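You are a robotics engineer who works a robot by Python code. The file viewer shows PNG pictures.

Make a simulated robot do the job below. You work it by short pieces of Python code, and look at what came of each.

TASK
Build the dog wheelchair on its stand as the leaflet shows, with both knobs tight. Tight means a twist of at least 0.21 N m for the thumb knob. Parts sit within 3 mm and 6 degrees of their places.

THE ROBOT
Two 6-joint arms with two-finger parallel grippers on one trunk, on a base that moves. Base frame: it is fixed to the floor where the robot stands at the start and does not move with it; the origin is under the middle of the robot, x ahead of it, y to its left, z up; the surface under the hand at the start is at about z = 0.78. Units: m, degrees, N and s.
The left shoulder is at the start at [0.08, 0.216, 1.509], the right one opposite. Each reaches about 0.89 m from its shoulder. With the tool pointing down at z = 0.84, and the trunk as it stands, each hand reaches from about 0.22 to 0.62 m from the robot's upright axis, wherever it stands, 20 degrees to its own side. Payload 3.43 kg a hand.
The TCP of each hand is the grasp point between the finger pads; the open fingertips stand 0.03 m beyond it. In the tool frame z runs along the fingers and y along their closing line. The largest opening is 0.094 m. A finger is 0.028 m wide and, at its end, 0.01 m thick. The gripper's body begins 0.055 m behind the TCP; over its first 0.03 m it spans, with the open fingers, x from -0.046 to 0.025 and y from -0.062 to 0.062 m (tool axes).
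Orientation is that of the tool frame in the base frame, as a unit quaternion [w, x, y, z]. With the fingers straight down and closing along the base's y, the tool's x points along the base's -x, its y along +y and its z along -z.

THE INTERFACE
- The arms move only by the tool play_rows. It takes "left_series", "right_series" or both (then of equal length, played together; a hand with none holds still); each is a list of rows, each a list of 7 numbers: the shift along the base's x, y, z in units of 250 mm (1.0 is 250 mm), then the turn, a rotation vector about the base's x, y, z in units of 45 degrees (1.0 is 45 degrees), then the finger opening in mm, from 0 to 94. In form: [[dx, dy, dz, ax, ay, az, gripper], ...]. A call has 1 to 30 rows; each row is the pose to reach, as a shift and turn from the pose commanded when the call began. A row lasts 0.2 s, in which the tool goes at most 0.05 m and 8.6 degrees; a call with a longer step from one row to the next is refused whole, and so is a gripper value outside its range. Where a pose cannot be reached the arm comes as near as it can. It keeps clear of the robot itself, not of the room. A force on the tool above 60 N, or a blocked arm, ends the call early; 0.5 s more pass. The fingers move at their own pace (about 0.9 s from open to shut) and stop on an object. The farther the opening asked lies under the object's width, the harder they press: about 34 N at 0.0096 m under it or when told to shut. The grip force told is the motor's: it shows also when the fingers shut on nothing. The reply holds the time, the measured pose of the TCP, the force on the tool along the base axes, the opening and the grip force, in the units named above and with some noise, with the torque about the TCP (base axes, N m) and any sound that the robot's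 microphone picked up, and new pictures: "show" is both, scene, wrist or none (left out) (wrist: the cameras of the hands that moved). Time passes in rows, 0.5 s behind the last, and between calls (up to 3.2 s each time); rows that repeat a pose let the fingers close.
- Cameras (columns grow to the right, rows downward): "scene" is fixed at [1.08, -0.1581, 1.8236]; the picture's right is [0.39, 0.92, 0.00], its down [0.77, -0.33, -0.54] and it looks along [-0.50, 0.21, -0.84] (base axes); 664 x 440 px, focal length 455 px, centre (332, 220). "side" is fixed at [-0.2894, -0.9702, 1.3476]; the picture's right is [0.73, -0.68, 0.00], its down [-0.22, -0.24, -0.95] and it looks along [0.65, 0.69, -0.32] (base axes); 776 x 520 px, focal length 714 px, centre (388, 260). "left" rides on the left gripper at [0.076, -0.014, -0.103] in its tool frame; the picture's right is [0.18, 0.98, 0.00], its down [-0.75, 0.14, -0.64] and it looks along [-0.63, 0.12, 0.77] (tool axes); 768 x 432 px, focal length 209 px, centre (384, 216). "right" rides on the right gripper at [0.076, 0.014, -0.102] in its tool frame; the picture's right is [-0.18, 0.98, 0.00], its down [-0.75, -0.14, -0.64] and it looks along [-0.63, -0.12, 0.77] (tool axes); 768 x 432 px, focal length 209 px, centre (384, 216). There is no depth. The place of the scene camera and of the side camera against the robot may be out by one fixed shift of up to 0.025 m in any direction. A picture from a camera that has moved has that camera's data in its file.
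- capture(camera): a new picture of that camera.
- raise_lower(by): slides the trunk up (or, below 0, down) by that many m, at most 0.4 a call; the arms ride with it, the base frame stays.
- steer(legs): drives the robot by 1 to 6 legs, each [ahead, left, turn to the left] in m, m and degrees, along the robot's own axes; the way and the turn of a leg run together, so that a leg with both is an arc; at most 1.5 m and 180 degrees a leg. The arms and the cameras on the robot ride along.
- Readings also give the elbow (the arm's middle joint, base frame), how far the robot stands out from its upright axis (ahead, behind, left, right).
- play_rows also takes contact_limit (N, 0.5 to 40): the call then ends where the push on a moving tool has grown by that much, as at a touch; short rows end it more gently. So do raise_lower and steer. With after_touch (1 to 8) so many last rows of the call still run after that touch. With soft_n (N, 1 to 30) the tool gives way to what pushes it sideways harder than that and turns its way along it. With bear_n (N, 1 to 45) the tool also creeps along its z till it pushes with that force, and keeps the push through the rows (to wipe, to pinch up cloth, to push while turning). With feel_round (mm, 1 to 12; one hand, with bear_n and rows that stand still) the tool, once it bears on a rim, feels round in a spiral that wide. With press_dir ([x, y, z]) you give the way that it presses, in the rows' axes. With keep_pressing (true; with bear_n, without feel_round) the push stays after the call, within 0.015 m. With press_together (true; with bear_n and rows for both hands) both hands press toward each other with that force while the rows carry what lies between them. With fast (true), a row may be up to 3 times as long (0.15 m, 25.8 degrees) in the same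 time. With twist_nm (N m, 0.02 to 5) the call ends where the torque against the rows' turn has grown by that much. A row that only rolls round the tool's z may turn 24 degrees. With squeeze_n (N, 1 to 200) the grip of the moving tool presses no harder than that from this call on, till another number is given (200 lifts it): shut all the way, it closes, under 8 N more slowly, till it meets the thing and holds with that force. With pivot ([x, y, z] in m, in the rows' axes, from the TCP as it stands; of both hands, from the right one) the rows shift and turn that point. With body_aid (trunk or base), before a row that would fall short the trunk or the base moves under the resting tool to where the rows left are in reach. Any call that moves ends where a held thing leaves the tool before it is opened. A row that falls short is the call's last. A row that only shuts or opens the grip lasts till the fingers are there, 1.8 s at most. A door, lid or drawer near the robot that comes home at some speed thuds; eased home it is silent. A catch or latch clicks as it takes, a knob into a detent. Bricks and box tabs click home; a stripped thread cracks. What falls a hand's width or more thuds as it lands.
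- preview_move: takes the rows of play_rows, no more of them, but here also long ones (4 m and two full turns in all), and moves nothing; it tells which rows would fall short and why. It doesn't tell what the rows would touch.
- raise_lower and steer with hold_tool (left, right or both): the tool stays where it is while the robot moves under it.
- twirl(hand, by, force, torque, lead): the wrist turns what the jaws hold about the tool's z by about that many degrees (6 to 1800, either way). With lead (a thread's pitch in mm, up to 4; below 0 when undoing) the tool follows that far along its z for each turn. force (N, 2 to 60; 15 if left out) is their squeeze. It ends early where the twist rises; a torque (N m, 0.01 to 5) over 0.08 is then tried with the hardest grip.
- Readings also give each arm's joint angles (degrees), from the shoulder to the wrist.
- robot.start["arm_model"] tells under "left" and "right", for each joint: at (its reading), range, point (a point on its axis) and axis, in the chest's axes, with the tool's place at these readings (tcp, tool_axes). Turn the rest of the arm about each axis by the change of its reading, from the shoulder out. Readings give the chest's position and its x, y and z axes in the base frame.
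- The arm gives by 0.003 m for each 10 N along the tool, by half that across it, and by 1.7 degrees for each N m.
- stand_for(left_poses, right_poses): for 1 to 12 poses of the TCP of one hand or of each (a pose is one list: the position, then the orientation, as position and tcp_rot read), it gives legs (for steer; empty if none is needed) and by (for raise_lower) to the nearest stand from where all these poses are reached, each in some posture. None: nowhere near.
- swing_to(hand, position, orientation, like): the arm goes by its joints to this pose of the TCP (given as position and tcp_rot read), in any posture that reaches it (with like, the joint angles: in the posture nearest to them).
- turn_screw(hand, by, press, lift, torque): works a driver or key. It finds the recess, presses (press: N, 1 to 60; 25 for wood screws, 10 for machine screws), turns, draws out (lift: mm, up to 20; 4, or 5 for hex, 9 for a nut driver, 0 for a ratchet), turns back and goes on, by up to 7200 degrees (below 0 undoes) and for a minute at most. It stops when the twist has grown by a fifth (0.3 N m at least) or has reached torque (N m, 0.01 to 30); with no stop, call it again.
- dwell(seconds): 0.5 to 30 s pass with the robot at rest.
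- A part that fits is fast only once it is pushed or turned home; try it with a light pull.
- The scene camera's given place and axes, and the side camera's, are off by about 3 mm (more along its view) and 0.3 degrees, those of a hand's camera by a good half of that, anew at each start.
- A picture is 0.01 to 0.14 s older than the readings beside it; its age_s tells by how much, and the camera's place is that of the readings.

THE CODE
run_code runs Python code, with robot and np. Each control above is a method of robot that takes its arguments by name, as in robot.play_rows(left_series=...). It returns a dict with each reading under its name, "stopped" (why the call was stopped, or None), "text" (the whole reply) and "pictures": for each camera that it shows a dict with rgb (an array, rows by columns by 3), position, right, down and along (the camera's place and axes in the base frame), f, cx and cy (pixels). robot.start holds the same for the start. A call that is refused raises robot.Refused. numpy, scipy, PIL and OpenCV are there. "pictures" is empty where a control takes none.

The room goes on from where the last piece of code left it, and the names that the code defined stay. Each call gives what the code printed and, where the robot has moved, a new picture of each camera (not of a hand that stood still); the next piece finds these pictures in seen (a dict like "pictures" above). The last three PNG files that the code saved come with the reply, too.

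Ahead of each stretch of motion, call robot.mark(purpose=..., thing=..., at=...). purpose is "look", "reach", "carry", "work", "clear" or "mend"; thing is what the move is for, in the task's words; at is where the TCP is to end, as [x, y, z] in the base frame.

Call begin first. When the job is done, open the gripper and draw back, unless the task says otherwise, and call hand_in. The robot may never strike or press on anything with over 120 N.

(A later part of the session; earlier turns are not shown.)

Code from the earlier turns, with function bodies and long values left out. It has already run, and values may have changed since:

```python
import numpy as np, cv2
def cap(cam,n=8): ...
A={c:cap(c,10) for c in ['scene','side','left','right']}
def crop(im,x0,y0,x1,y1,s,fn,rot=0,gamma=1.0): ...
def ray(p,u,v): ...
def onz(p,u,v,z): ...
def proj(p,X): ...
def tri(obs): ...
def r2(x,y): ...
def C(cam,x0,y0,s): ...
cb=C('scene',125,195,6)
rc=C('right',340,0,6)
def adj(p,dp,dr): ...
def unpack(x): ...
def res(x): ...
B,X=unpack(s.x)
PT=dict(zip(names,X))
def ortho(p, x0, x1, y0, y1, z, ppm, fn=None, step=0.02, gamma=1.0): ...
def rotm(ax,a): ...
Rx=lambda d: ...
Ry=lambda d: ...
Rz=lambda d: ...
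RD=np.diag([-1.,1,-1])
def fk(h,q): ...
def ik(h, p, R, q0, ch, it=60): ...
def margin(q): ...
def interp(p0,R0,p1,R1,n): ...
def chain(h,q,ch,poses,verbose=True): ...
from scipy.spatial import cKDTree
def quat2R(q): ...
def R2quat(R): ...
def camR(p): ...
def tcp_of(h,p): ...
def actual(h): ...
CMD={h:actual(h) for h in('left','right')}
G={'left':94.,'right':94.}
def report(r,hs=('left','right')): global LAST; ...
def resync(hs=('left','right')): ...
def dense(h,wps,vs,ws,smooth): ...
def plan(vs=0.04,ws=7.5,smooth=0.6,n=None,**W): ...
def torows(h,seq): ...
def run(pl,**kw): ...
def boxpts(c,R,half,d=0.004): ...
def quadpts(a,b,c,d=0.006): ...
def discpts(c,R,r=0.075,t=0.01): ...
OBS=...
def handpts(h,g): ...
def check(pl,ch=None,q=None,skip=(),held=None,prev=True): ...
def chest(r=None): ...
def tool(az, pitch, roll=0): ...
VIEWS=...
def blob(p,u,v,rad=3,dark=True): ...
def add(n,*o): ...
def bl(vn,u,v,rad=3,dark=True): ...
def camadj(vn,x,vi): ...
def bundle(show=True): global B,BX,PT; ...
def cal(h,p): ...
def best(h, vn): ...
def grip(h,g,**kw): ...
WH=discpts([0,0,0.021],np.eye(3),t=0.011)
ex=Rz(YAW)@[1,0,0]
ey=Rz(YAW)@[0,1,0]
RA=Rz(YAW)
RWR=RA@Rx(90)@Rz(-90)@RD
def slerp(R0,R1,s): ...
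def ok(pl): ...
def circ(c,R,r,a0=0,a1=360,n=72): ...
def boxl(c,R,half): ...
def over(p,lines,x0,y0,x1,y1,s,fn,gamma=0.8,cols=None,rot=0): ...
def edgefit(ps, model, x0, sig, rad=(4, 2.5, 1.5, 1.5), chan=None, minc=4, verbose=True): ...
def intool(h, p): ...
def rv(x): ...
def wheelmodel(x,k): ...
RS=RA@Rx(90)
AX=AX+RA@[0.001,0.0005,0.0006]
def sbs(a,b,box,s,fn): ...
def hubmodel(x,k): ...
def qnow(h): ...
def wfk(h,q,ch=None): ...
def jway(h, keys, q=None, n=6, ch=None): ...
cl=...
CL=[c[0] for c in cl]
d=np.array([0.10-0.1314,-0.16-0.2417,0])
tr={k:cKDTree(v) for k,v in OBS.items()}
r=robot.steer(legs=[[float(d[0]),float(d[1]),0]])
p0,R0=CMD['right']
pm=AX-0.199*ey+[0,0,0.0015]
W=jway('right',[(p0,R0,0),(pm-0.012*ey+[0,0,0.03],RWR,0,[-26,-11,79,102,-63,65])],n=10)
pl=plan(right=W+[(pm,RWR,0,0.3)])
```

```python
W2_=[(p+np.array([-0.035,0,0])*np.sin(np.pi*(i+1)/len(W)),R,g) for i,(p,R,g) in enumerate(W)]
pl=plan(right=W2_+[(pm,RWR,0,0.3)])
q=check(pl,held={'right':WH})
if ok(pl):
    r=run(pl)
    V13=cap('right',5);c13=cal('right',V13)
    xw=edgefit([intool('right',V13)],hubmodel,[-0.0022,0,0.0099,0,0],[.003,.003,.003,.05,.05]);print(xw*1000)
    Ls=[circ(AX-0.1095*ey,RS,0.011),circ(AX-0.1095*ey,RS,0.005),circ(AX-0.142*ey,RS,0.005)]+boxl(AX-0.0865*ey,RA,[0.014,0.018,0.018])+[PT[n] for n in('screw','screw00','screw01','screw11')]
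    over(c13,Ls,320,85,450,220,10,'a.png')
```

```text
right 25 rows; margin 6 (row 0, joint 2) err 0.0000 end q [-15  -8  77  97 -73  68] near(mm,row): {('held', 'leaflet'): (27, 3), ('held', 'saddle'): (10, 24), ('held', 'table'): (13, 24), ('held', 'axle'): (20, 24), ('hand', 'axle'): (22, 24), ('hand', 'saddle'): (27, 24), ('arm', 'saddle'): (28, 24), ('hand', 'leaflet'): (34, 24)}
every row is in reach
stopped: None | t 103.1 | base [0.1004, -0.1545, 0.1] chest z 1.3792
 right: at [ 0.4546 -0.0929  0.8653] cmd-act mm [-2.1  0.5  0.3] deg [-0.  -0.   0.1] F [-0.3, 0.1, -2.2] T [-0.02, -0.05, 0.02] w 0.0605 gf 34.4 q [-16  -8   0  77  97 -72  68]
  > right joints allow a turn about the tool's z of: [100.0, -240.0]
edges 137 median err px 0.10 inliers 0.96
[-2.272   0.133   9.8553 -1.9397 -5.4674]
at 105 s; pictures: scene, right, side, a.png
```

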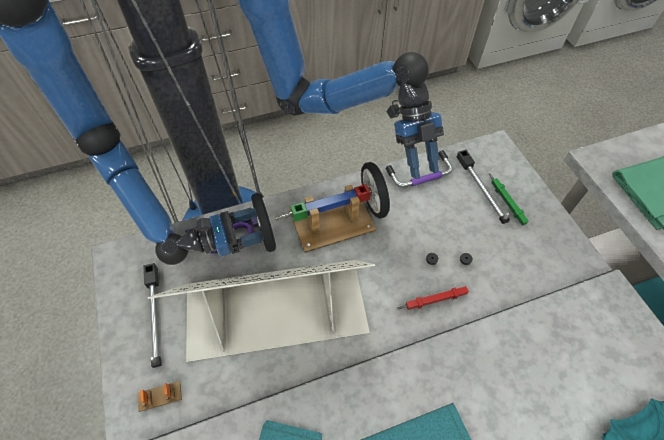

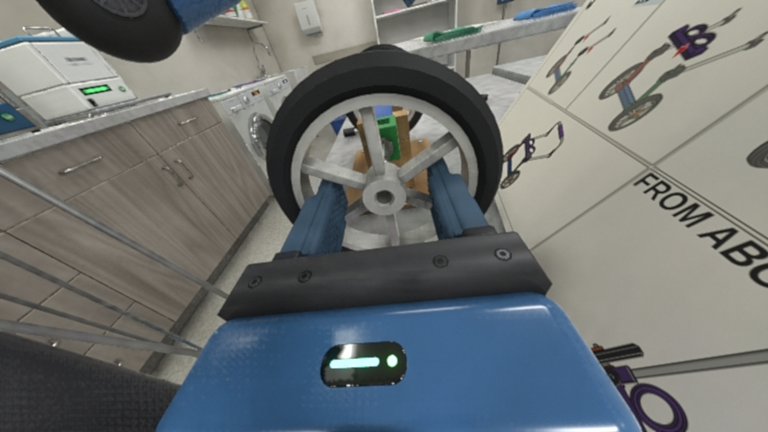

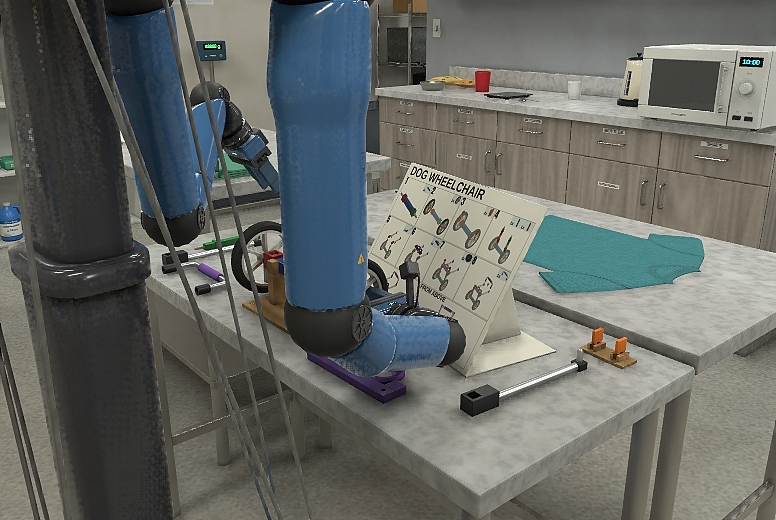

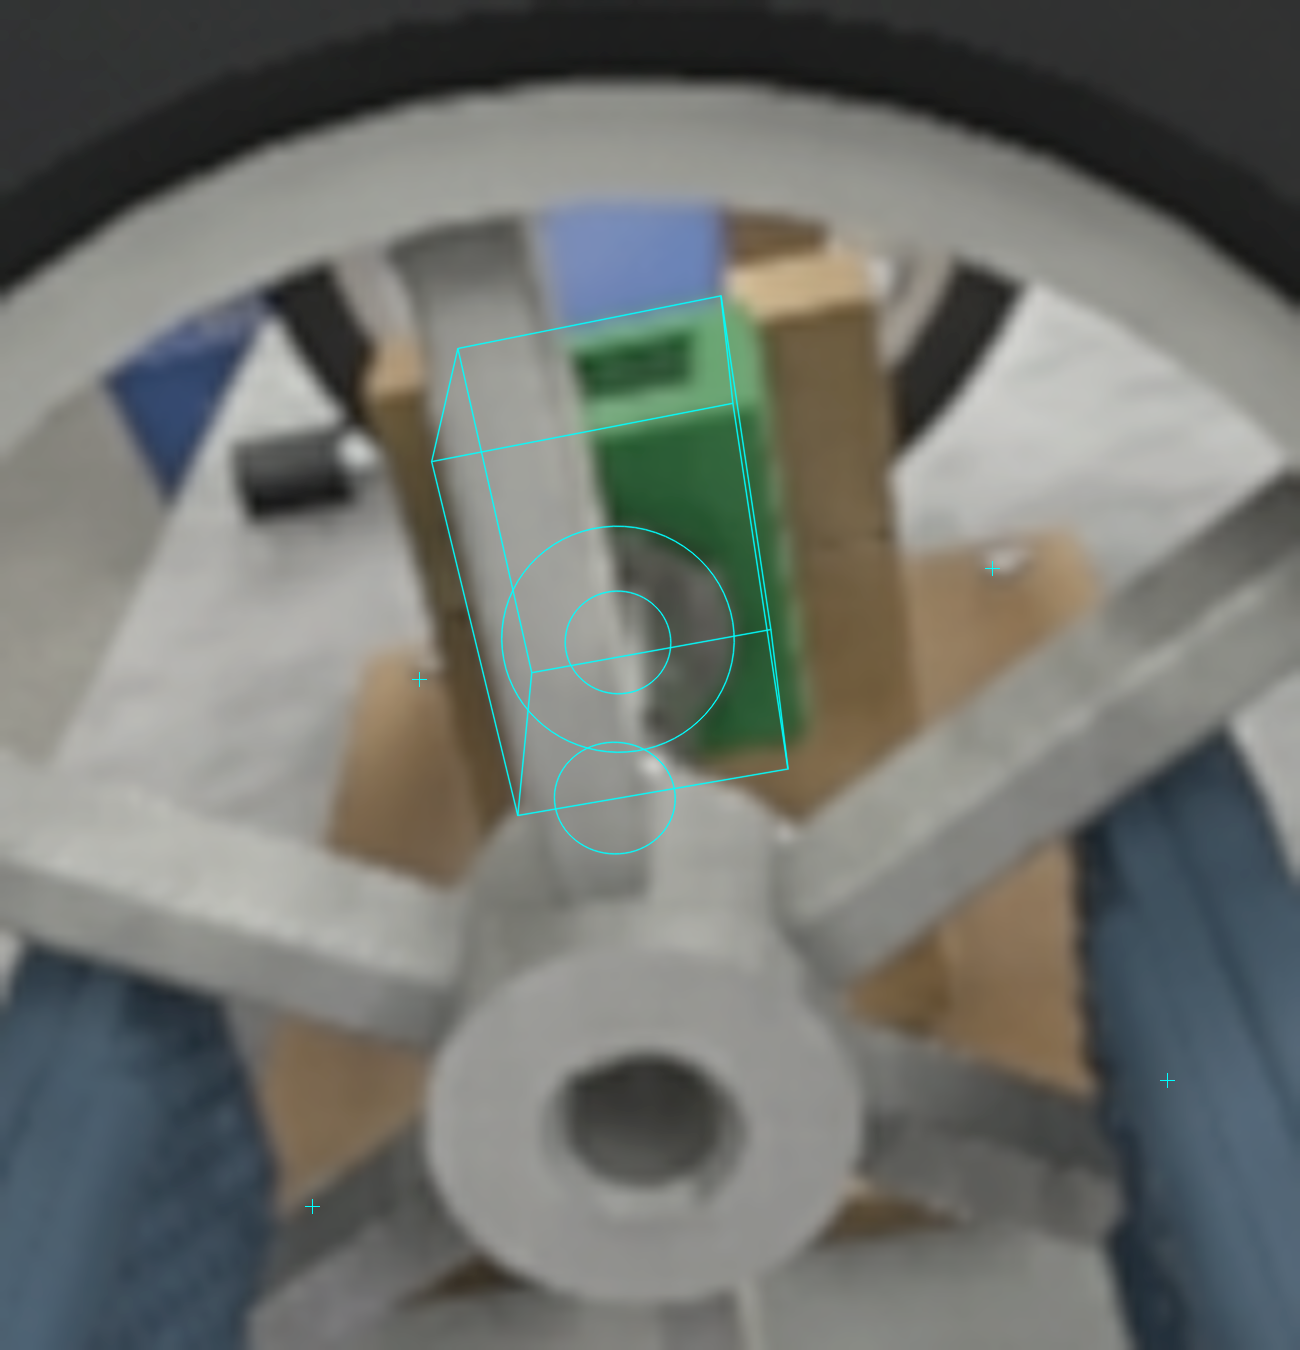

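```python
p0,R0=CMD['right'];c=p0-0.0005*ex+[0,0,0.0007]
tgt=c+0.064*ey
robot.mark(purpose='work',thing='wheel',at=tgt.tolist())
r=run(plan(right=[(c+0.010*ey,RWR),(tgt,RWR)],vs=0.005,smooth=0.3),contact_limit=9)
print(RA.T@(actual('right')[0]-AX)*1000)
V14=cap('right',5)
crop(V14,320,110,450,230,9,'a.png',gamma=0.8)
C14=cap('scene',4);crop(C14,265,155,405,260,10,'b.png')
```

```text
stopped: None | t 108.3 | base [0.1004, -0.1546, 0.1] chest z 1.3794
 right: at [ 0.456  -0.0303  0.8658] cmd-act mm [-0.4  1.8  0.5] deg [-0.   0.1 -0.1] F [-0.5, -2.5, -1.8] T [-0.01, -0.02, 0.02] w 0.0605 gf 33.9 q [-27  -4   0  73 102 -62  66]
  > right joints allow a turn about the tool's z of: [100.0, -230.0]
[  -0.0075 -136.8226    1.7251]
at 112 s; pictures: scene, right, side, a.png, b.png
```

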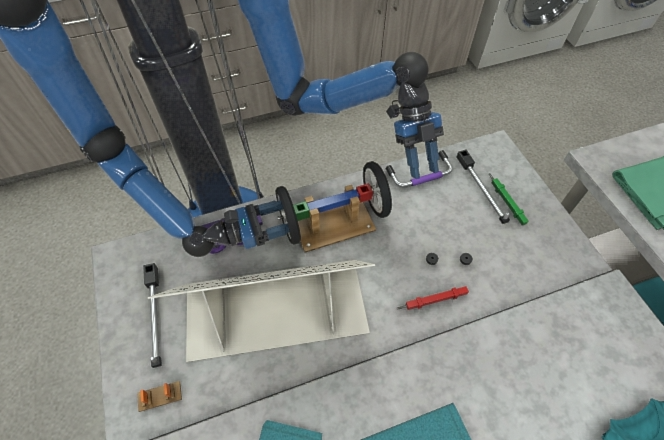

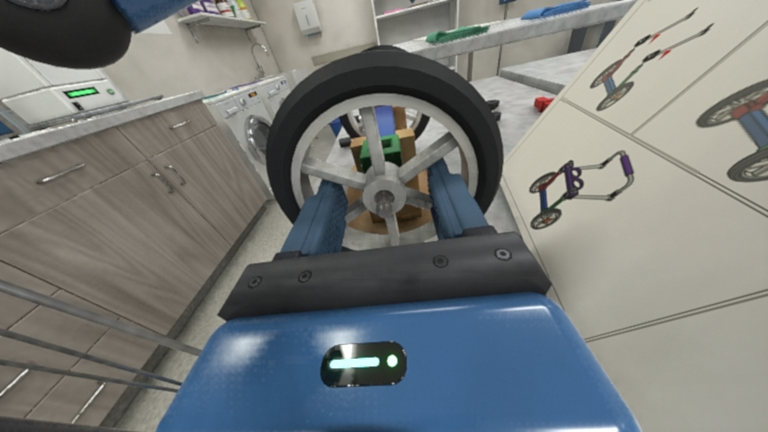

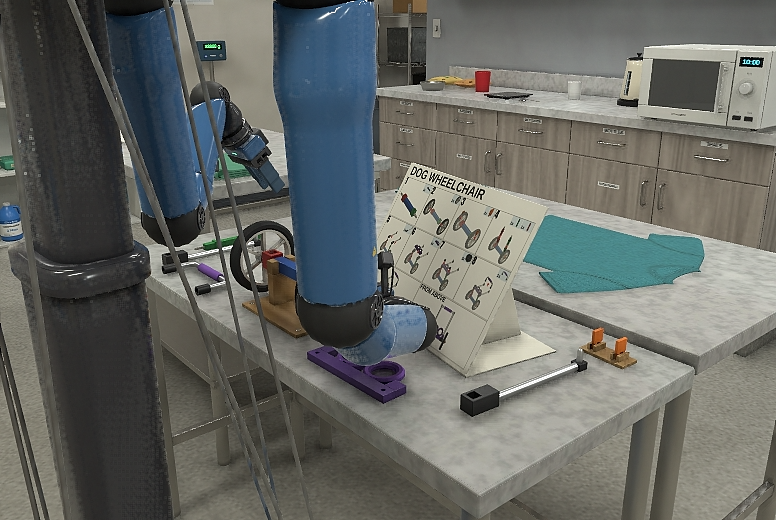

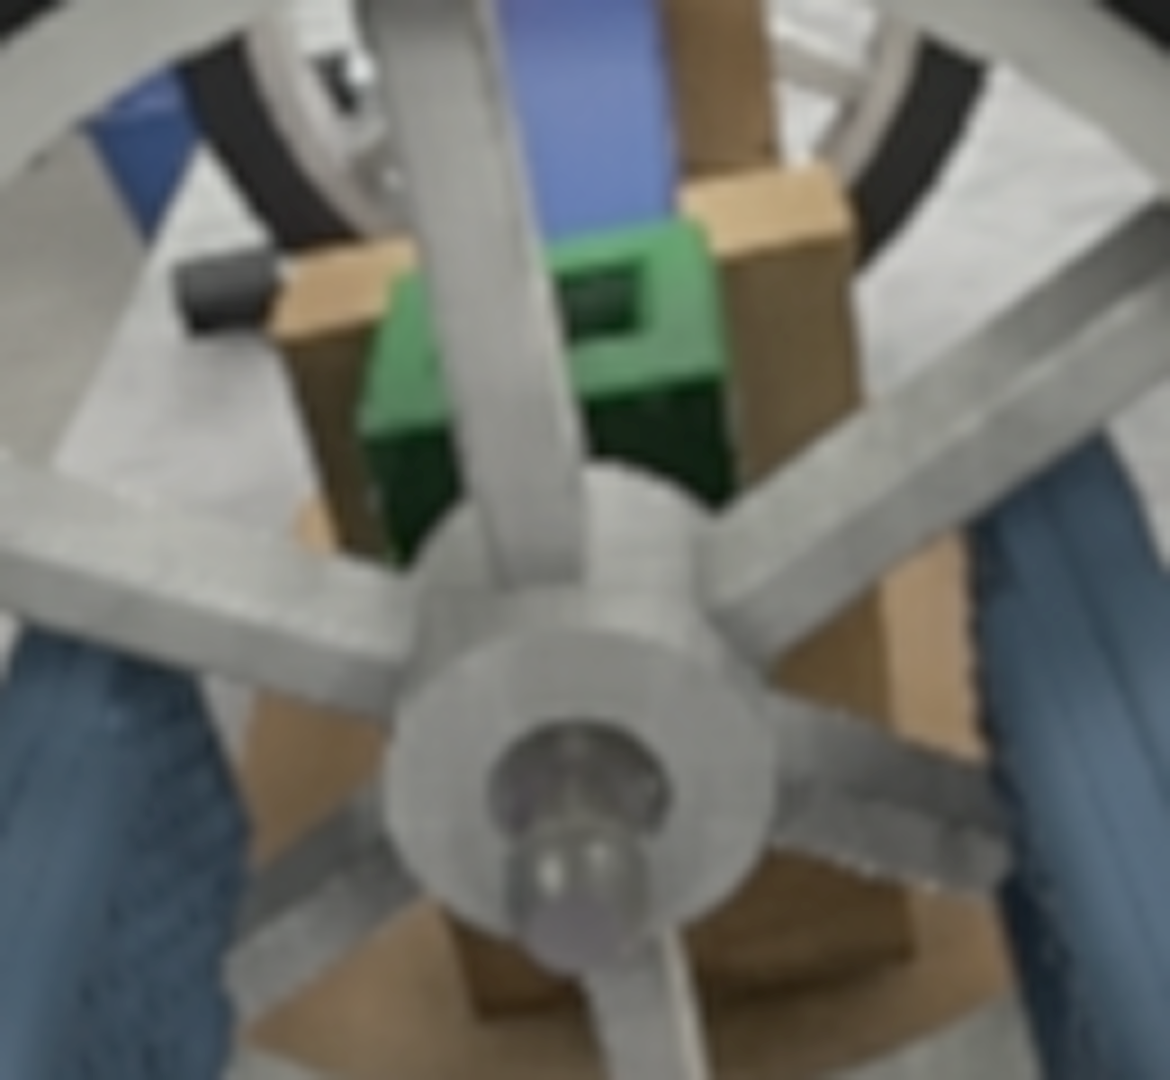

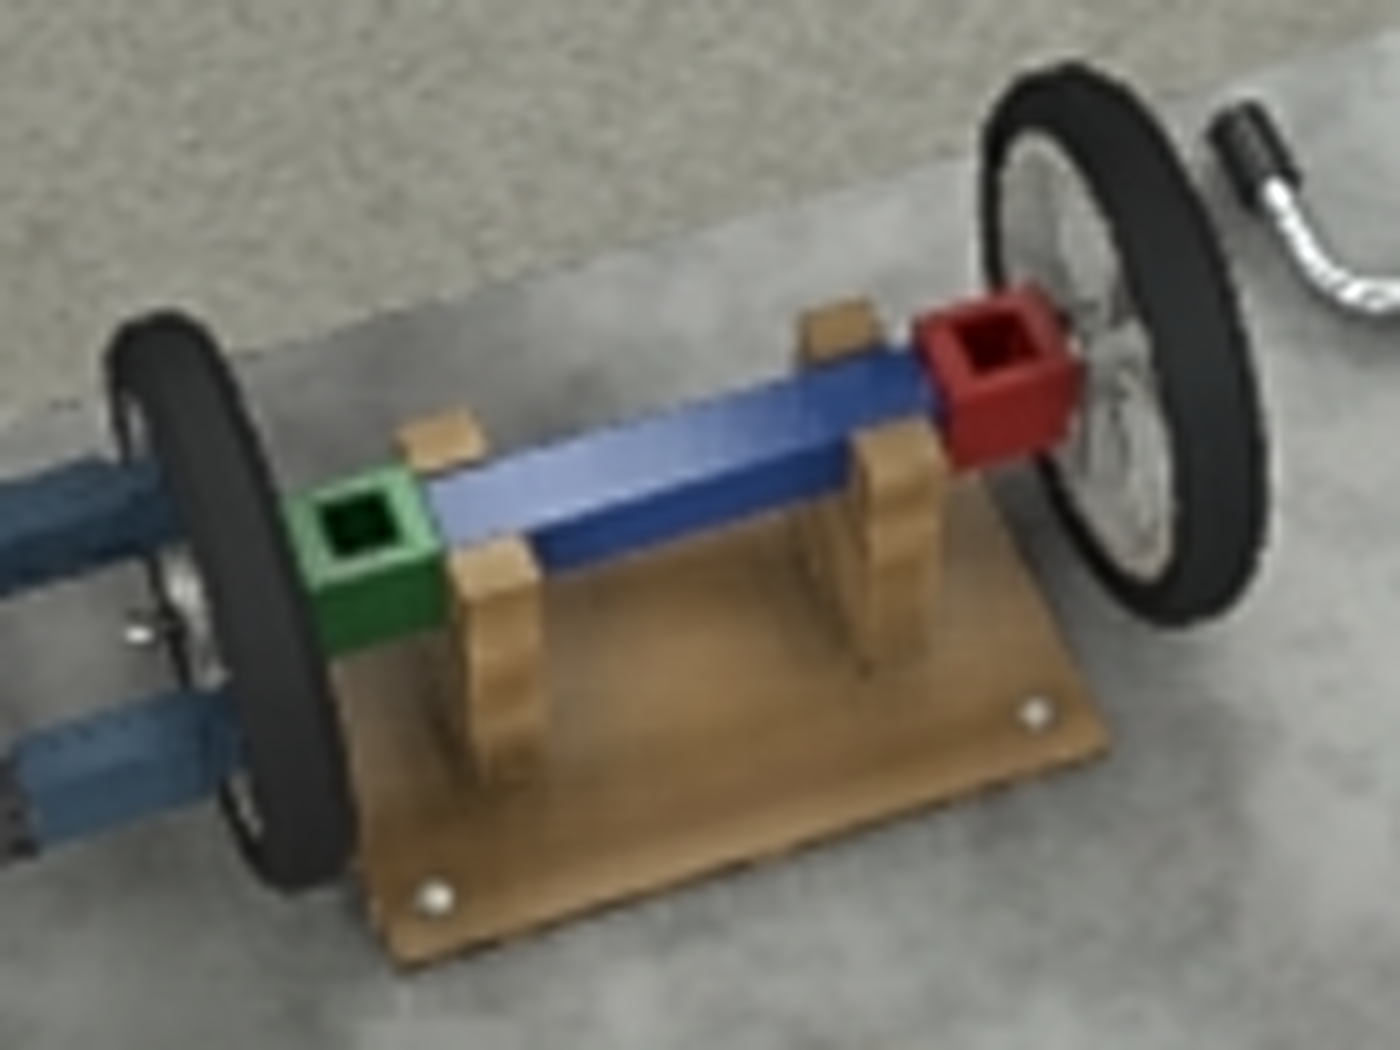

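```python
AS=0.0028
OBS['wheelL']=discpts(AX+(0.121+AS)*ey,RS,t=0.011);OBS['wheelR']=discpts(AX+(-0.120+AS)*ey,RS,t=0.011)
robot.mark(purpose='clear',thing='wheel',at=(CMD['right'][0]-0.045*ey).tolist())
r=grip('right',72)
p0,R0=CMD['right']
RC=Rz(-7.8)@Rx(12)@Rz(90)@RD
c1=np.array([0.7318,-0.4345,0.80])
pre=c1+[0,0,0.075]-0.022*(Rz(-7.8)@[0,1,0])
a=(p0-0.045*ey,R0,72)
W=jway('right',[a,((0.42,-0.22,0.93),Rz(-10)@Rx(45)@Rz(-40)@RD,60),((0.50,-0.45,0.92),Rz(-7.8)@Rx(14)@Rz(55)@RD,46),(pre+[-0.03,-0.01,0.02],RC,40)],n=6)
pl=plan(right=[a+(0.4,)]+W+[(pre,RC,40,0.5)])
q=check(pl)
```

```text
stopped: None | t 113.5 | base [0.1005, -0.1545, 0.1] chest z 1.3783
 right: at [ 0.4564 -0.0275  0.8656] cmd-act mm [-0.7 -0.9  0.7] deg [-0.1  0.   0.1] F [-0.4, -0.3, 0.4] T [-0.01, 0.01, 0.0] w 0.0717 gf 0.1 q [-28  -4   0  72 102 -61  66]
  > right joints allow a turn about the tool's z of: [100.0, -230.0]
  key 0 [-19.  -7.  76.  98. -69.  68.]
  key 1 [ -2. -22. 127.  44. -93.  59.]
  key 2 [  23.    0.  115.   15. -118.  -63.]
  key 3 [  15.   30.   69.   12. -100.  -95.]
right 35 rows; margin -2 (row 26, joint 4) err 0.0000 end q [ 13  36  56  12 -92 -95] near(mm,row): {('hand', 'axle'): (21, 0), ('hand', 'saddle'): (27, 0), ('hand', 'wheelR'): (1, 0), ('arm', 'saddle'): (28, 0), ('hand', 'clips'): (18, 34)}
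at 113 s; pictures: scene, right, side
```

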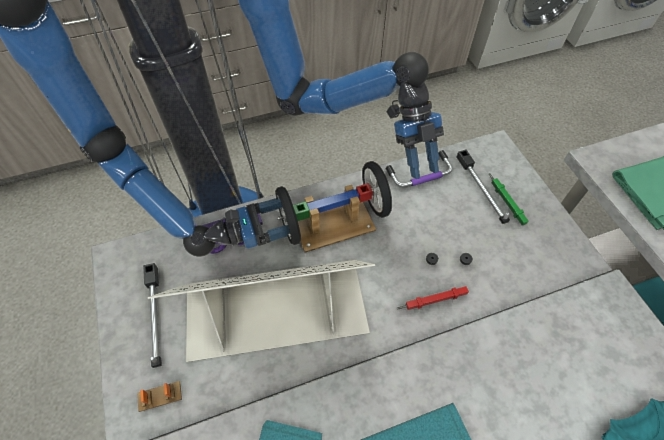

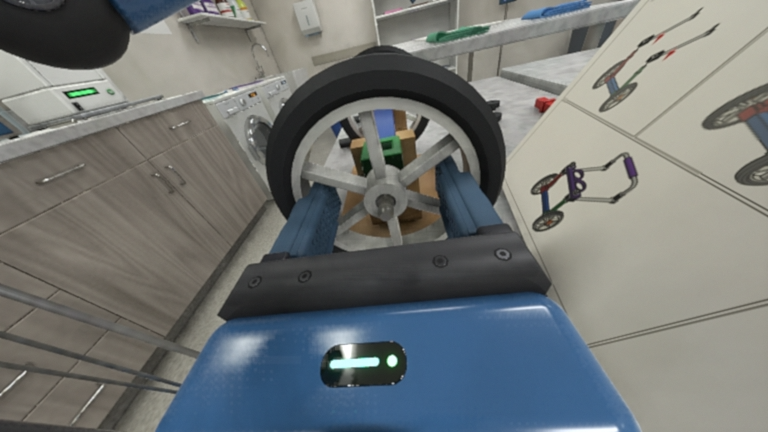

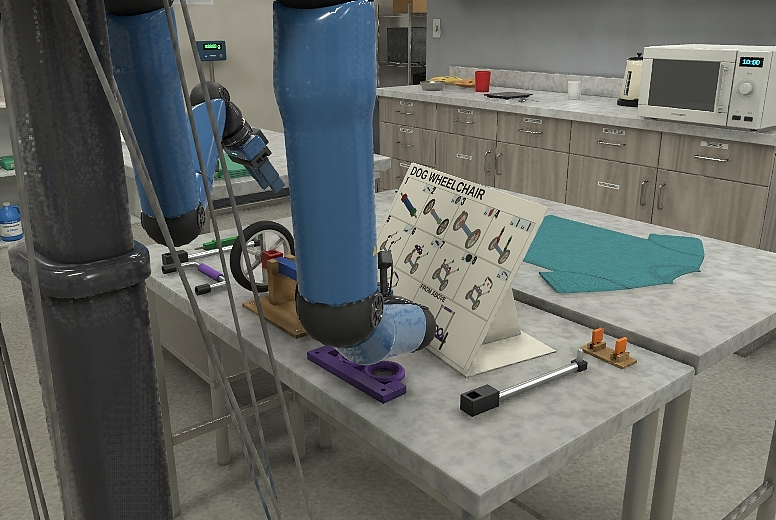

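```python
W=jway('right',[a,((0.42,-0.22,0.92),Rz(-10)@Rx(45)@Rz(-40)@RD,60),((0.52,-0.45,0.90),Ry(-10)@Rz(-7.8)@Rx(14)@Rz(55)@RD,46),(pre+[-0.03,-0.01,0.015],RC,40)],n=6)
pl=plan(right=[a+(0.4,)]+W+[(pre,RC,40,0.5)],ws=8.2)
q=check(pl)
def ok(pl):
    N=len(next(iter(pl.values())));st=int(np.ceil(N/30))
    t=robot.preview_move(**{h+'_series':torows(h,s[::-1][::st][::-1]) for h,s in pl.items()})['text'];print(t[:300]);return t.startswith('every row')
if ok(pl):
    robot.mark(purpose='reach',thing='clip',at=pre.tolist())
    r=run(pl)
    V15=cap('right',5);S15=cap('side',4);C15=cap('scene',4)
    crop(V15,320,110,450,230,10,'a.png')
    crop(C15,265,155,405,260,10,'b.png')
```

```text
key 0 [-19.  -7.  76.  98. -69.  68.]
  key 1 [ -2. -22. 125.  44. -91.  58.]
  key 2 [  23.   -3.  114.   18. -105.  -66.]
  key 3 [ 15.  30.  68.  12. -99. -96.]
right 33 rows; margin 10 (row 24, joint 4) err 0.0000 end q [ 13  36  56  12 -92 -95] near(mm,row): {('hand', 'axle'): (21, 0), ('hand', 'saddle'): (27, 0), ('hand', 'wheelR'): (1, 0), ('arm', 'saddle'): (28, 0), ('hand', 'clips'): (18, 32)}
every row is in reach
stopped: None | t 121.2 | base [0.1004, -0.1545, 0.1] chest z 1.3783
 right: at [ 0.7285 -0.4559  0.876 ] cmd-act mm [ 0.3 -0.4 -1. ] deg [ 0.  -0.2 -0. ] F [0.9, 1.2, 0.5] T [0.0, 0.0, 0.0] w 0.0399 gf 0.0 q [ 13  35   0  57  12 -93 -95]
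  > right joints allow a turn about the tool's z of: [260.0, -70.0]
at 121 s; pictures: scene, right, side, a.png, b.png
```

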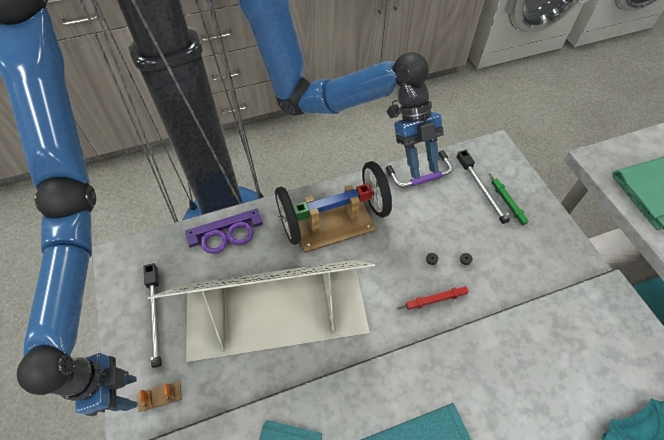

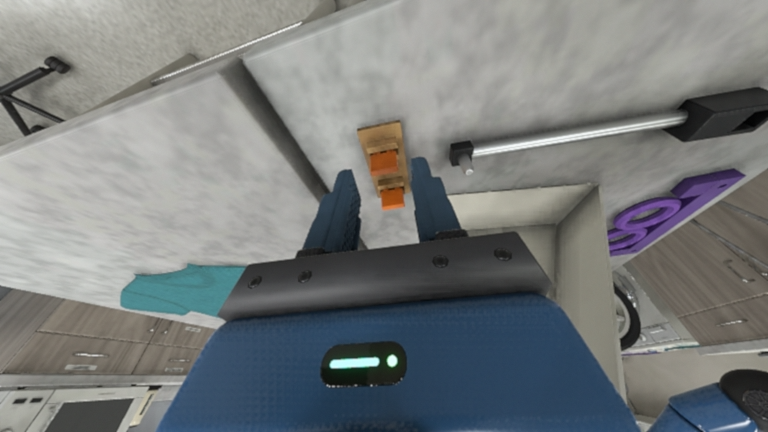

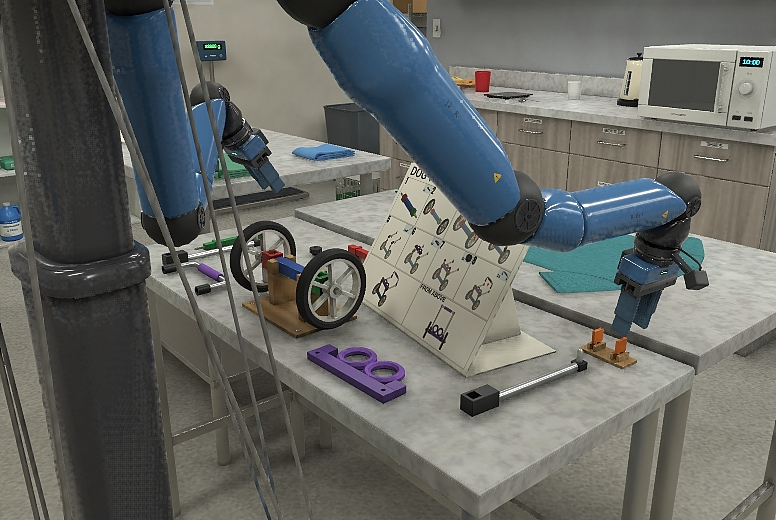

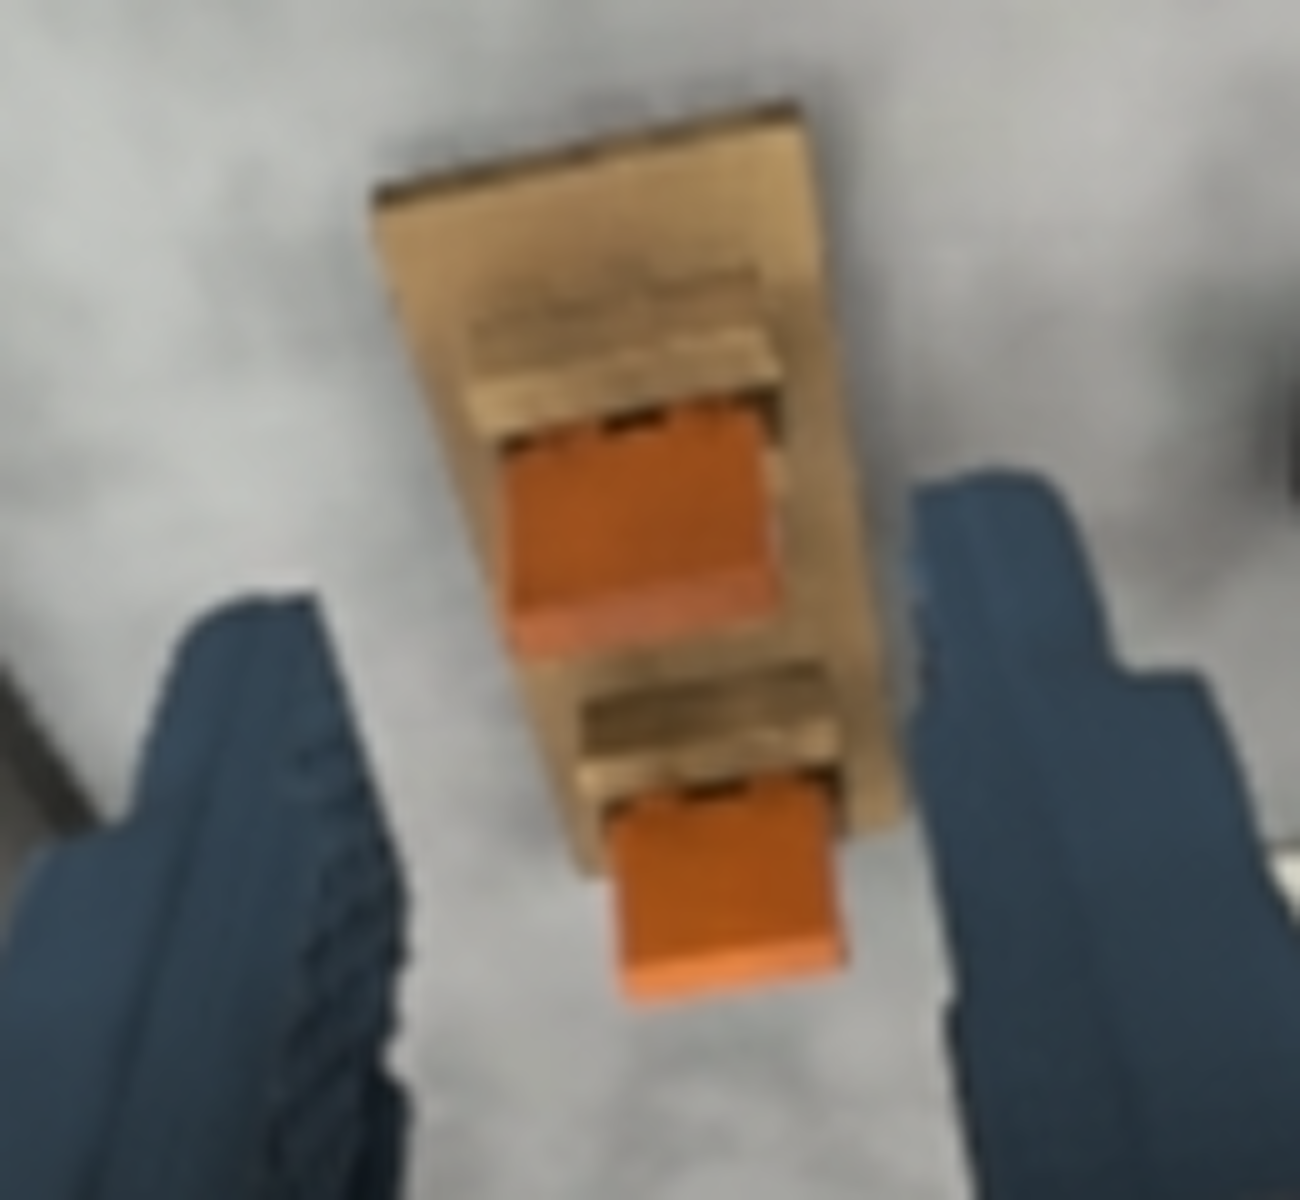

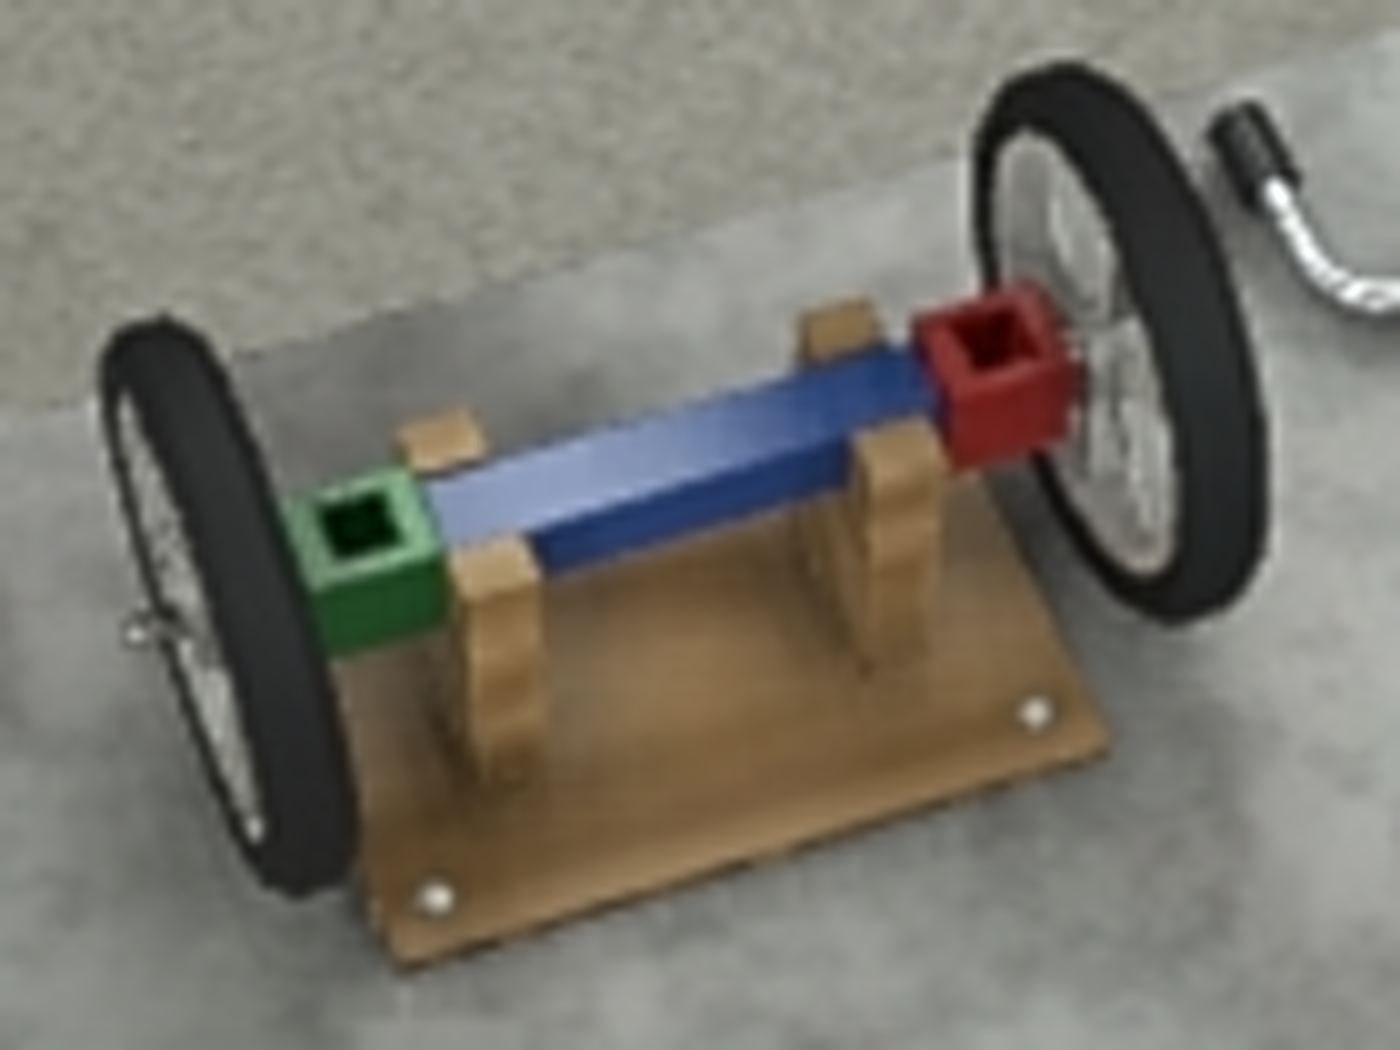

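```python
VIEWS['r15']=('right',V15);r15=C('r15',320,110,10);sc=C('side',570,315,16)
add('c1_10',r15(505,612),sc(915,372));add('c1_00',r15(778,568),sc(768,425));add('c1_11',r15(518,660),sc(880,352));add('c1_01',r15(782,615),sc(730,405))
add('c2_10',r15(618,965),sc(540,215));add('c2_00',r15(840,932),sc(398,275));add('c2_11',r15(628,1003),sc(500,198));add('c2_01',r15(848,966),sc(355,255))
add('hold10',r15(372,210));add('hold00',r15(803,122));add('hold01',r15(905,825));add('hold11',r15(582,878),cb(340,1226),rc(370,1266))
add('Rrailpin',bl('r15',469.5,171.5,3,False));add('leafback',('r15',445,195.5)) if False else None
add('sadL',bl('r15',727,175.5,2)) if False else None
bundle(['c1_10','c1_00','c1_11','c1_01','c2_10','c2_00','c2_11','c2_01','hold10','hold00','hold01','hold11','Rrailpin'])
print('r15 shift',(B['r15']['position']-cal('right',V15)['position'])*1000)
RH=Rz(-7.8)
for c in('c1','c2'):
    m=np.mean([PT[c+s] for s in('_10','_00','_11','_01')],0);print(c,m,[np.round(RH.T@(PT[c+s]-m)*1000,1) for s in('_10','_00','_11','_01')])
ortho(B['r15'],0.70,0.77,-0.46,-0.37,0.823,12000,'a.png',0.005)
```

```text
shift [-0.0024  0.0043 -0.0117] left mount [ 0.0001 -0.0003 -0.0015 -0.0011 -0.0004  0.0007] right mount [ 0.0001  0.0006 -0.0002  0.001   0.0008 -0.002 ]
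c1_10 [ 0.7435 -0.44    0.8196] [('r15', [-0.0, -0.1]), ('side', [-0.1, -0.1])]
c1_00 [ 0.7203 -0.4366  0.8198] [('r15', [-0.0, -0.0]), ('side', [-0.0, -0.1])]
c1_11 [ 0.7441 -0.4354  0.8204] [('r15', [-0.1, -0.2]), ('side', [-0.2, -0.3])]
c1_01 [ 0.7212 -0.4318  0.82  ] [('r15', [-0.0, -0.0]), ('side', [-0.0, -0.0])]
c2_10 [ 0.7491 -0.3929  0.8197] [('r15', [0.0, 0.1]), ('side', [0.1, 0.2])]
c2_00 [ 0.7265 -0.3894  0.8191] [('r15', [-0.0, -0.1]), ('side', [-0.1, -0.1])]
c2_11 [ 0.75   -0.3873  0.82  ] [('r15', [-0.0, -0.0]), ('side', [-0.0, -0.1])]
c2_01 [ 0.7269 -0.384   0.8193] [('r15', [0.0, 0.0]), ('side', [0.0, 0.0])]
hold10 [ 0.7489 -0.459   0.7834] [('scene', [0.1, -0.0]), ('side', [0.0, -0.2]), ('right', [0.1, 0.1]), ('r15', [0.0, -0.2])]
hold00 [ 0.7101 -0.454   0.7841] [('scene', [0.1, 0.0]), ('side', [0.1, 0.6]), ('right', [-0.5, 0.5]), ('r15', [0.1, 0.2])]
hold01 [ 0.7207 -0.3664  0.7848] [('scene', [-0.3, -0.1]), ('side', [-1.2, 0.5]), ('right', [-0.1, 0.5]), ('r15', [-0.2, 0.1])]
hold11 [ 0.7602 -0.3702  0.7833] [('r15', [-0.0, -0.1]), ('scene', [-0.1, -0.1]), ('right', [0.2, 0.1])]
Rrailpin [ 0.6601 -0.4044  0.8141] [('scene', [-0.0, 0.3]), ('side', [0.3, 0.9]), ('right', [-0.0, -0.2]), ('r15', [0.1, 0.6])]
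r15 shift [ 0.1447 -0.0274  0.1622]
c1 [ 0.7323 -0.436   0.82  ] [array([11.7, -2.5, -0.3]), array([-11.8,  -2.3,  -0.2]), array([11.6,  2.1,  0.5]), array([-11.5,   2.7,   0. ])]
c2 [ 0.7381 -0.3884  0.8195] [array([11.5, -3. ,  0.2]), array([-11.4,  -2.5,  -0.4]), array([11.6,  2.7,  0.5]), array([-11.7,   2.9,  -0.2])]
at 121 s; pictures: a.png
```

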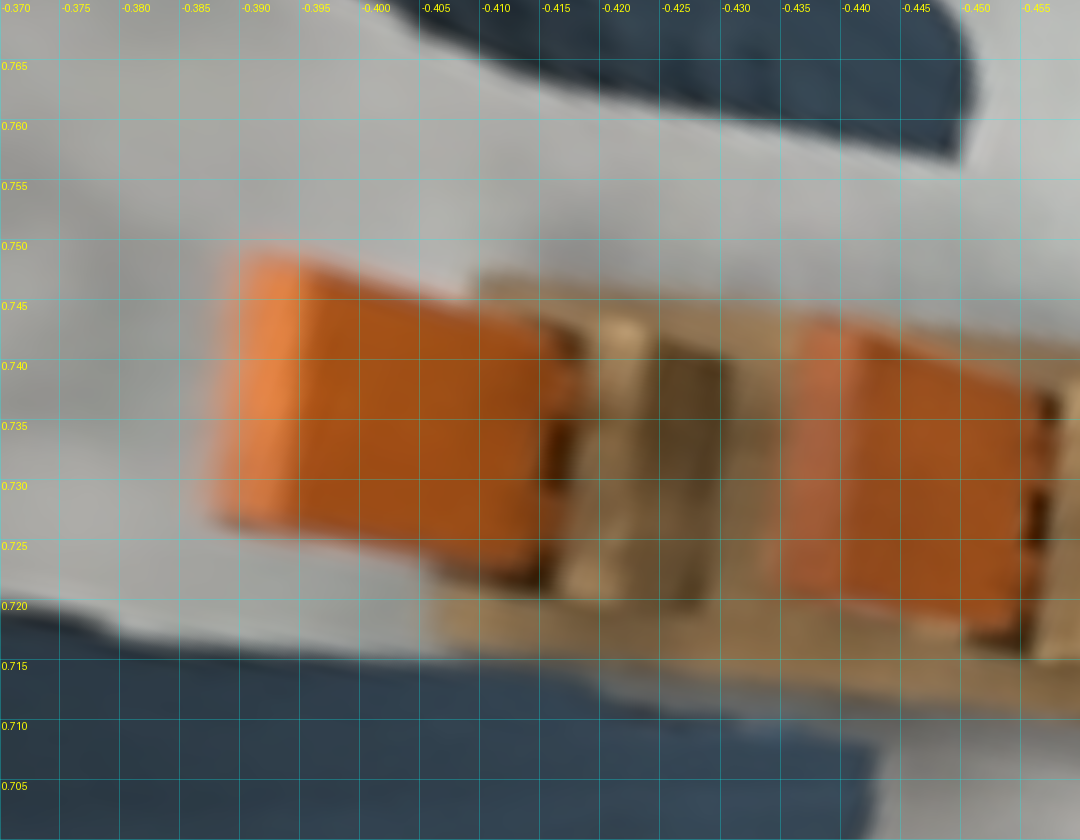

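```python
ct=intool('right',V15)
def onplane(p,u,v,P0,n):
    d=ray(p,u,v);return p['position']+d*((np.asarray(P0)-p['position'])@n)/(d@n)
for X,Y in[(317,595),(360,760),(408,900),(395,1050),(410,1100),(300,750),(280,1100)]:
    print((X,Y),onplane(ct,320+X/10,110+Y/10,[0,-0.01995,0],np.array([0,1.,0]))*1000)
Ls=boxl([0,-0.025,0.02],np.eye(3),[0.014,0.005,0.01])+boxl([0,0.025,0.02],np.eye(3),[0.014,0.005,0.01])
over(ct,Ls,300,140,470,260,9,'a.png',gamma=0.55)
ct=intool('right',A['right'])
Ls=boxl([0,-0.052,0.02],np.eye(3),[0.014,0.005,0.01])
over(ct,Ls,240,160,340,270,12,'b.png',gamma=0.55)
```

```text
(317, 595) [ 13.4259 -19.95    28.2337]
(360, 760) [  1.4719 -19.95    25.8893]
(408, 900) [-11.739  -19.95    26.9008]
(395, 1050) [-13.4819 -19.95    11.1419]
(410, 1100) [-17.8312 -19.95    10.6804]
(300, 750) [ 10.616  -19.95    12.5693]
(280, 1100) [  3.2541 -19.95   -13.1441]
at 121 s; pictures: a.png, b.png
```

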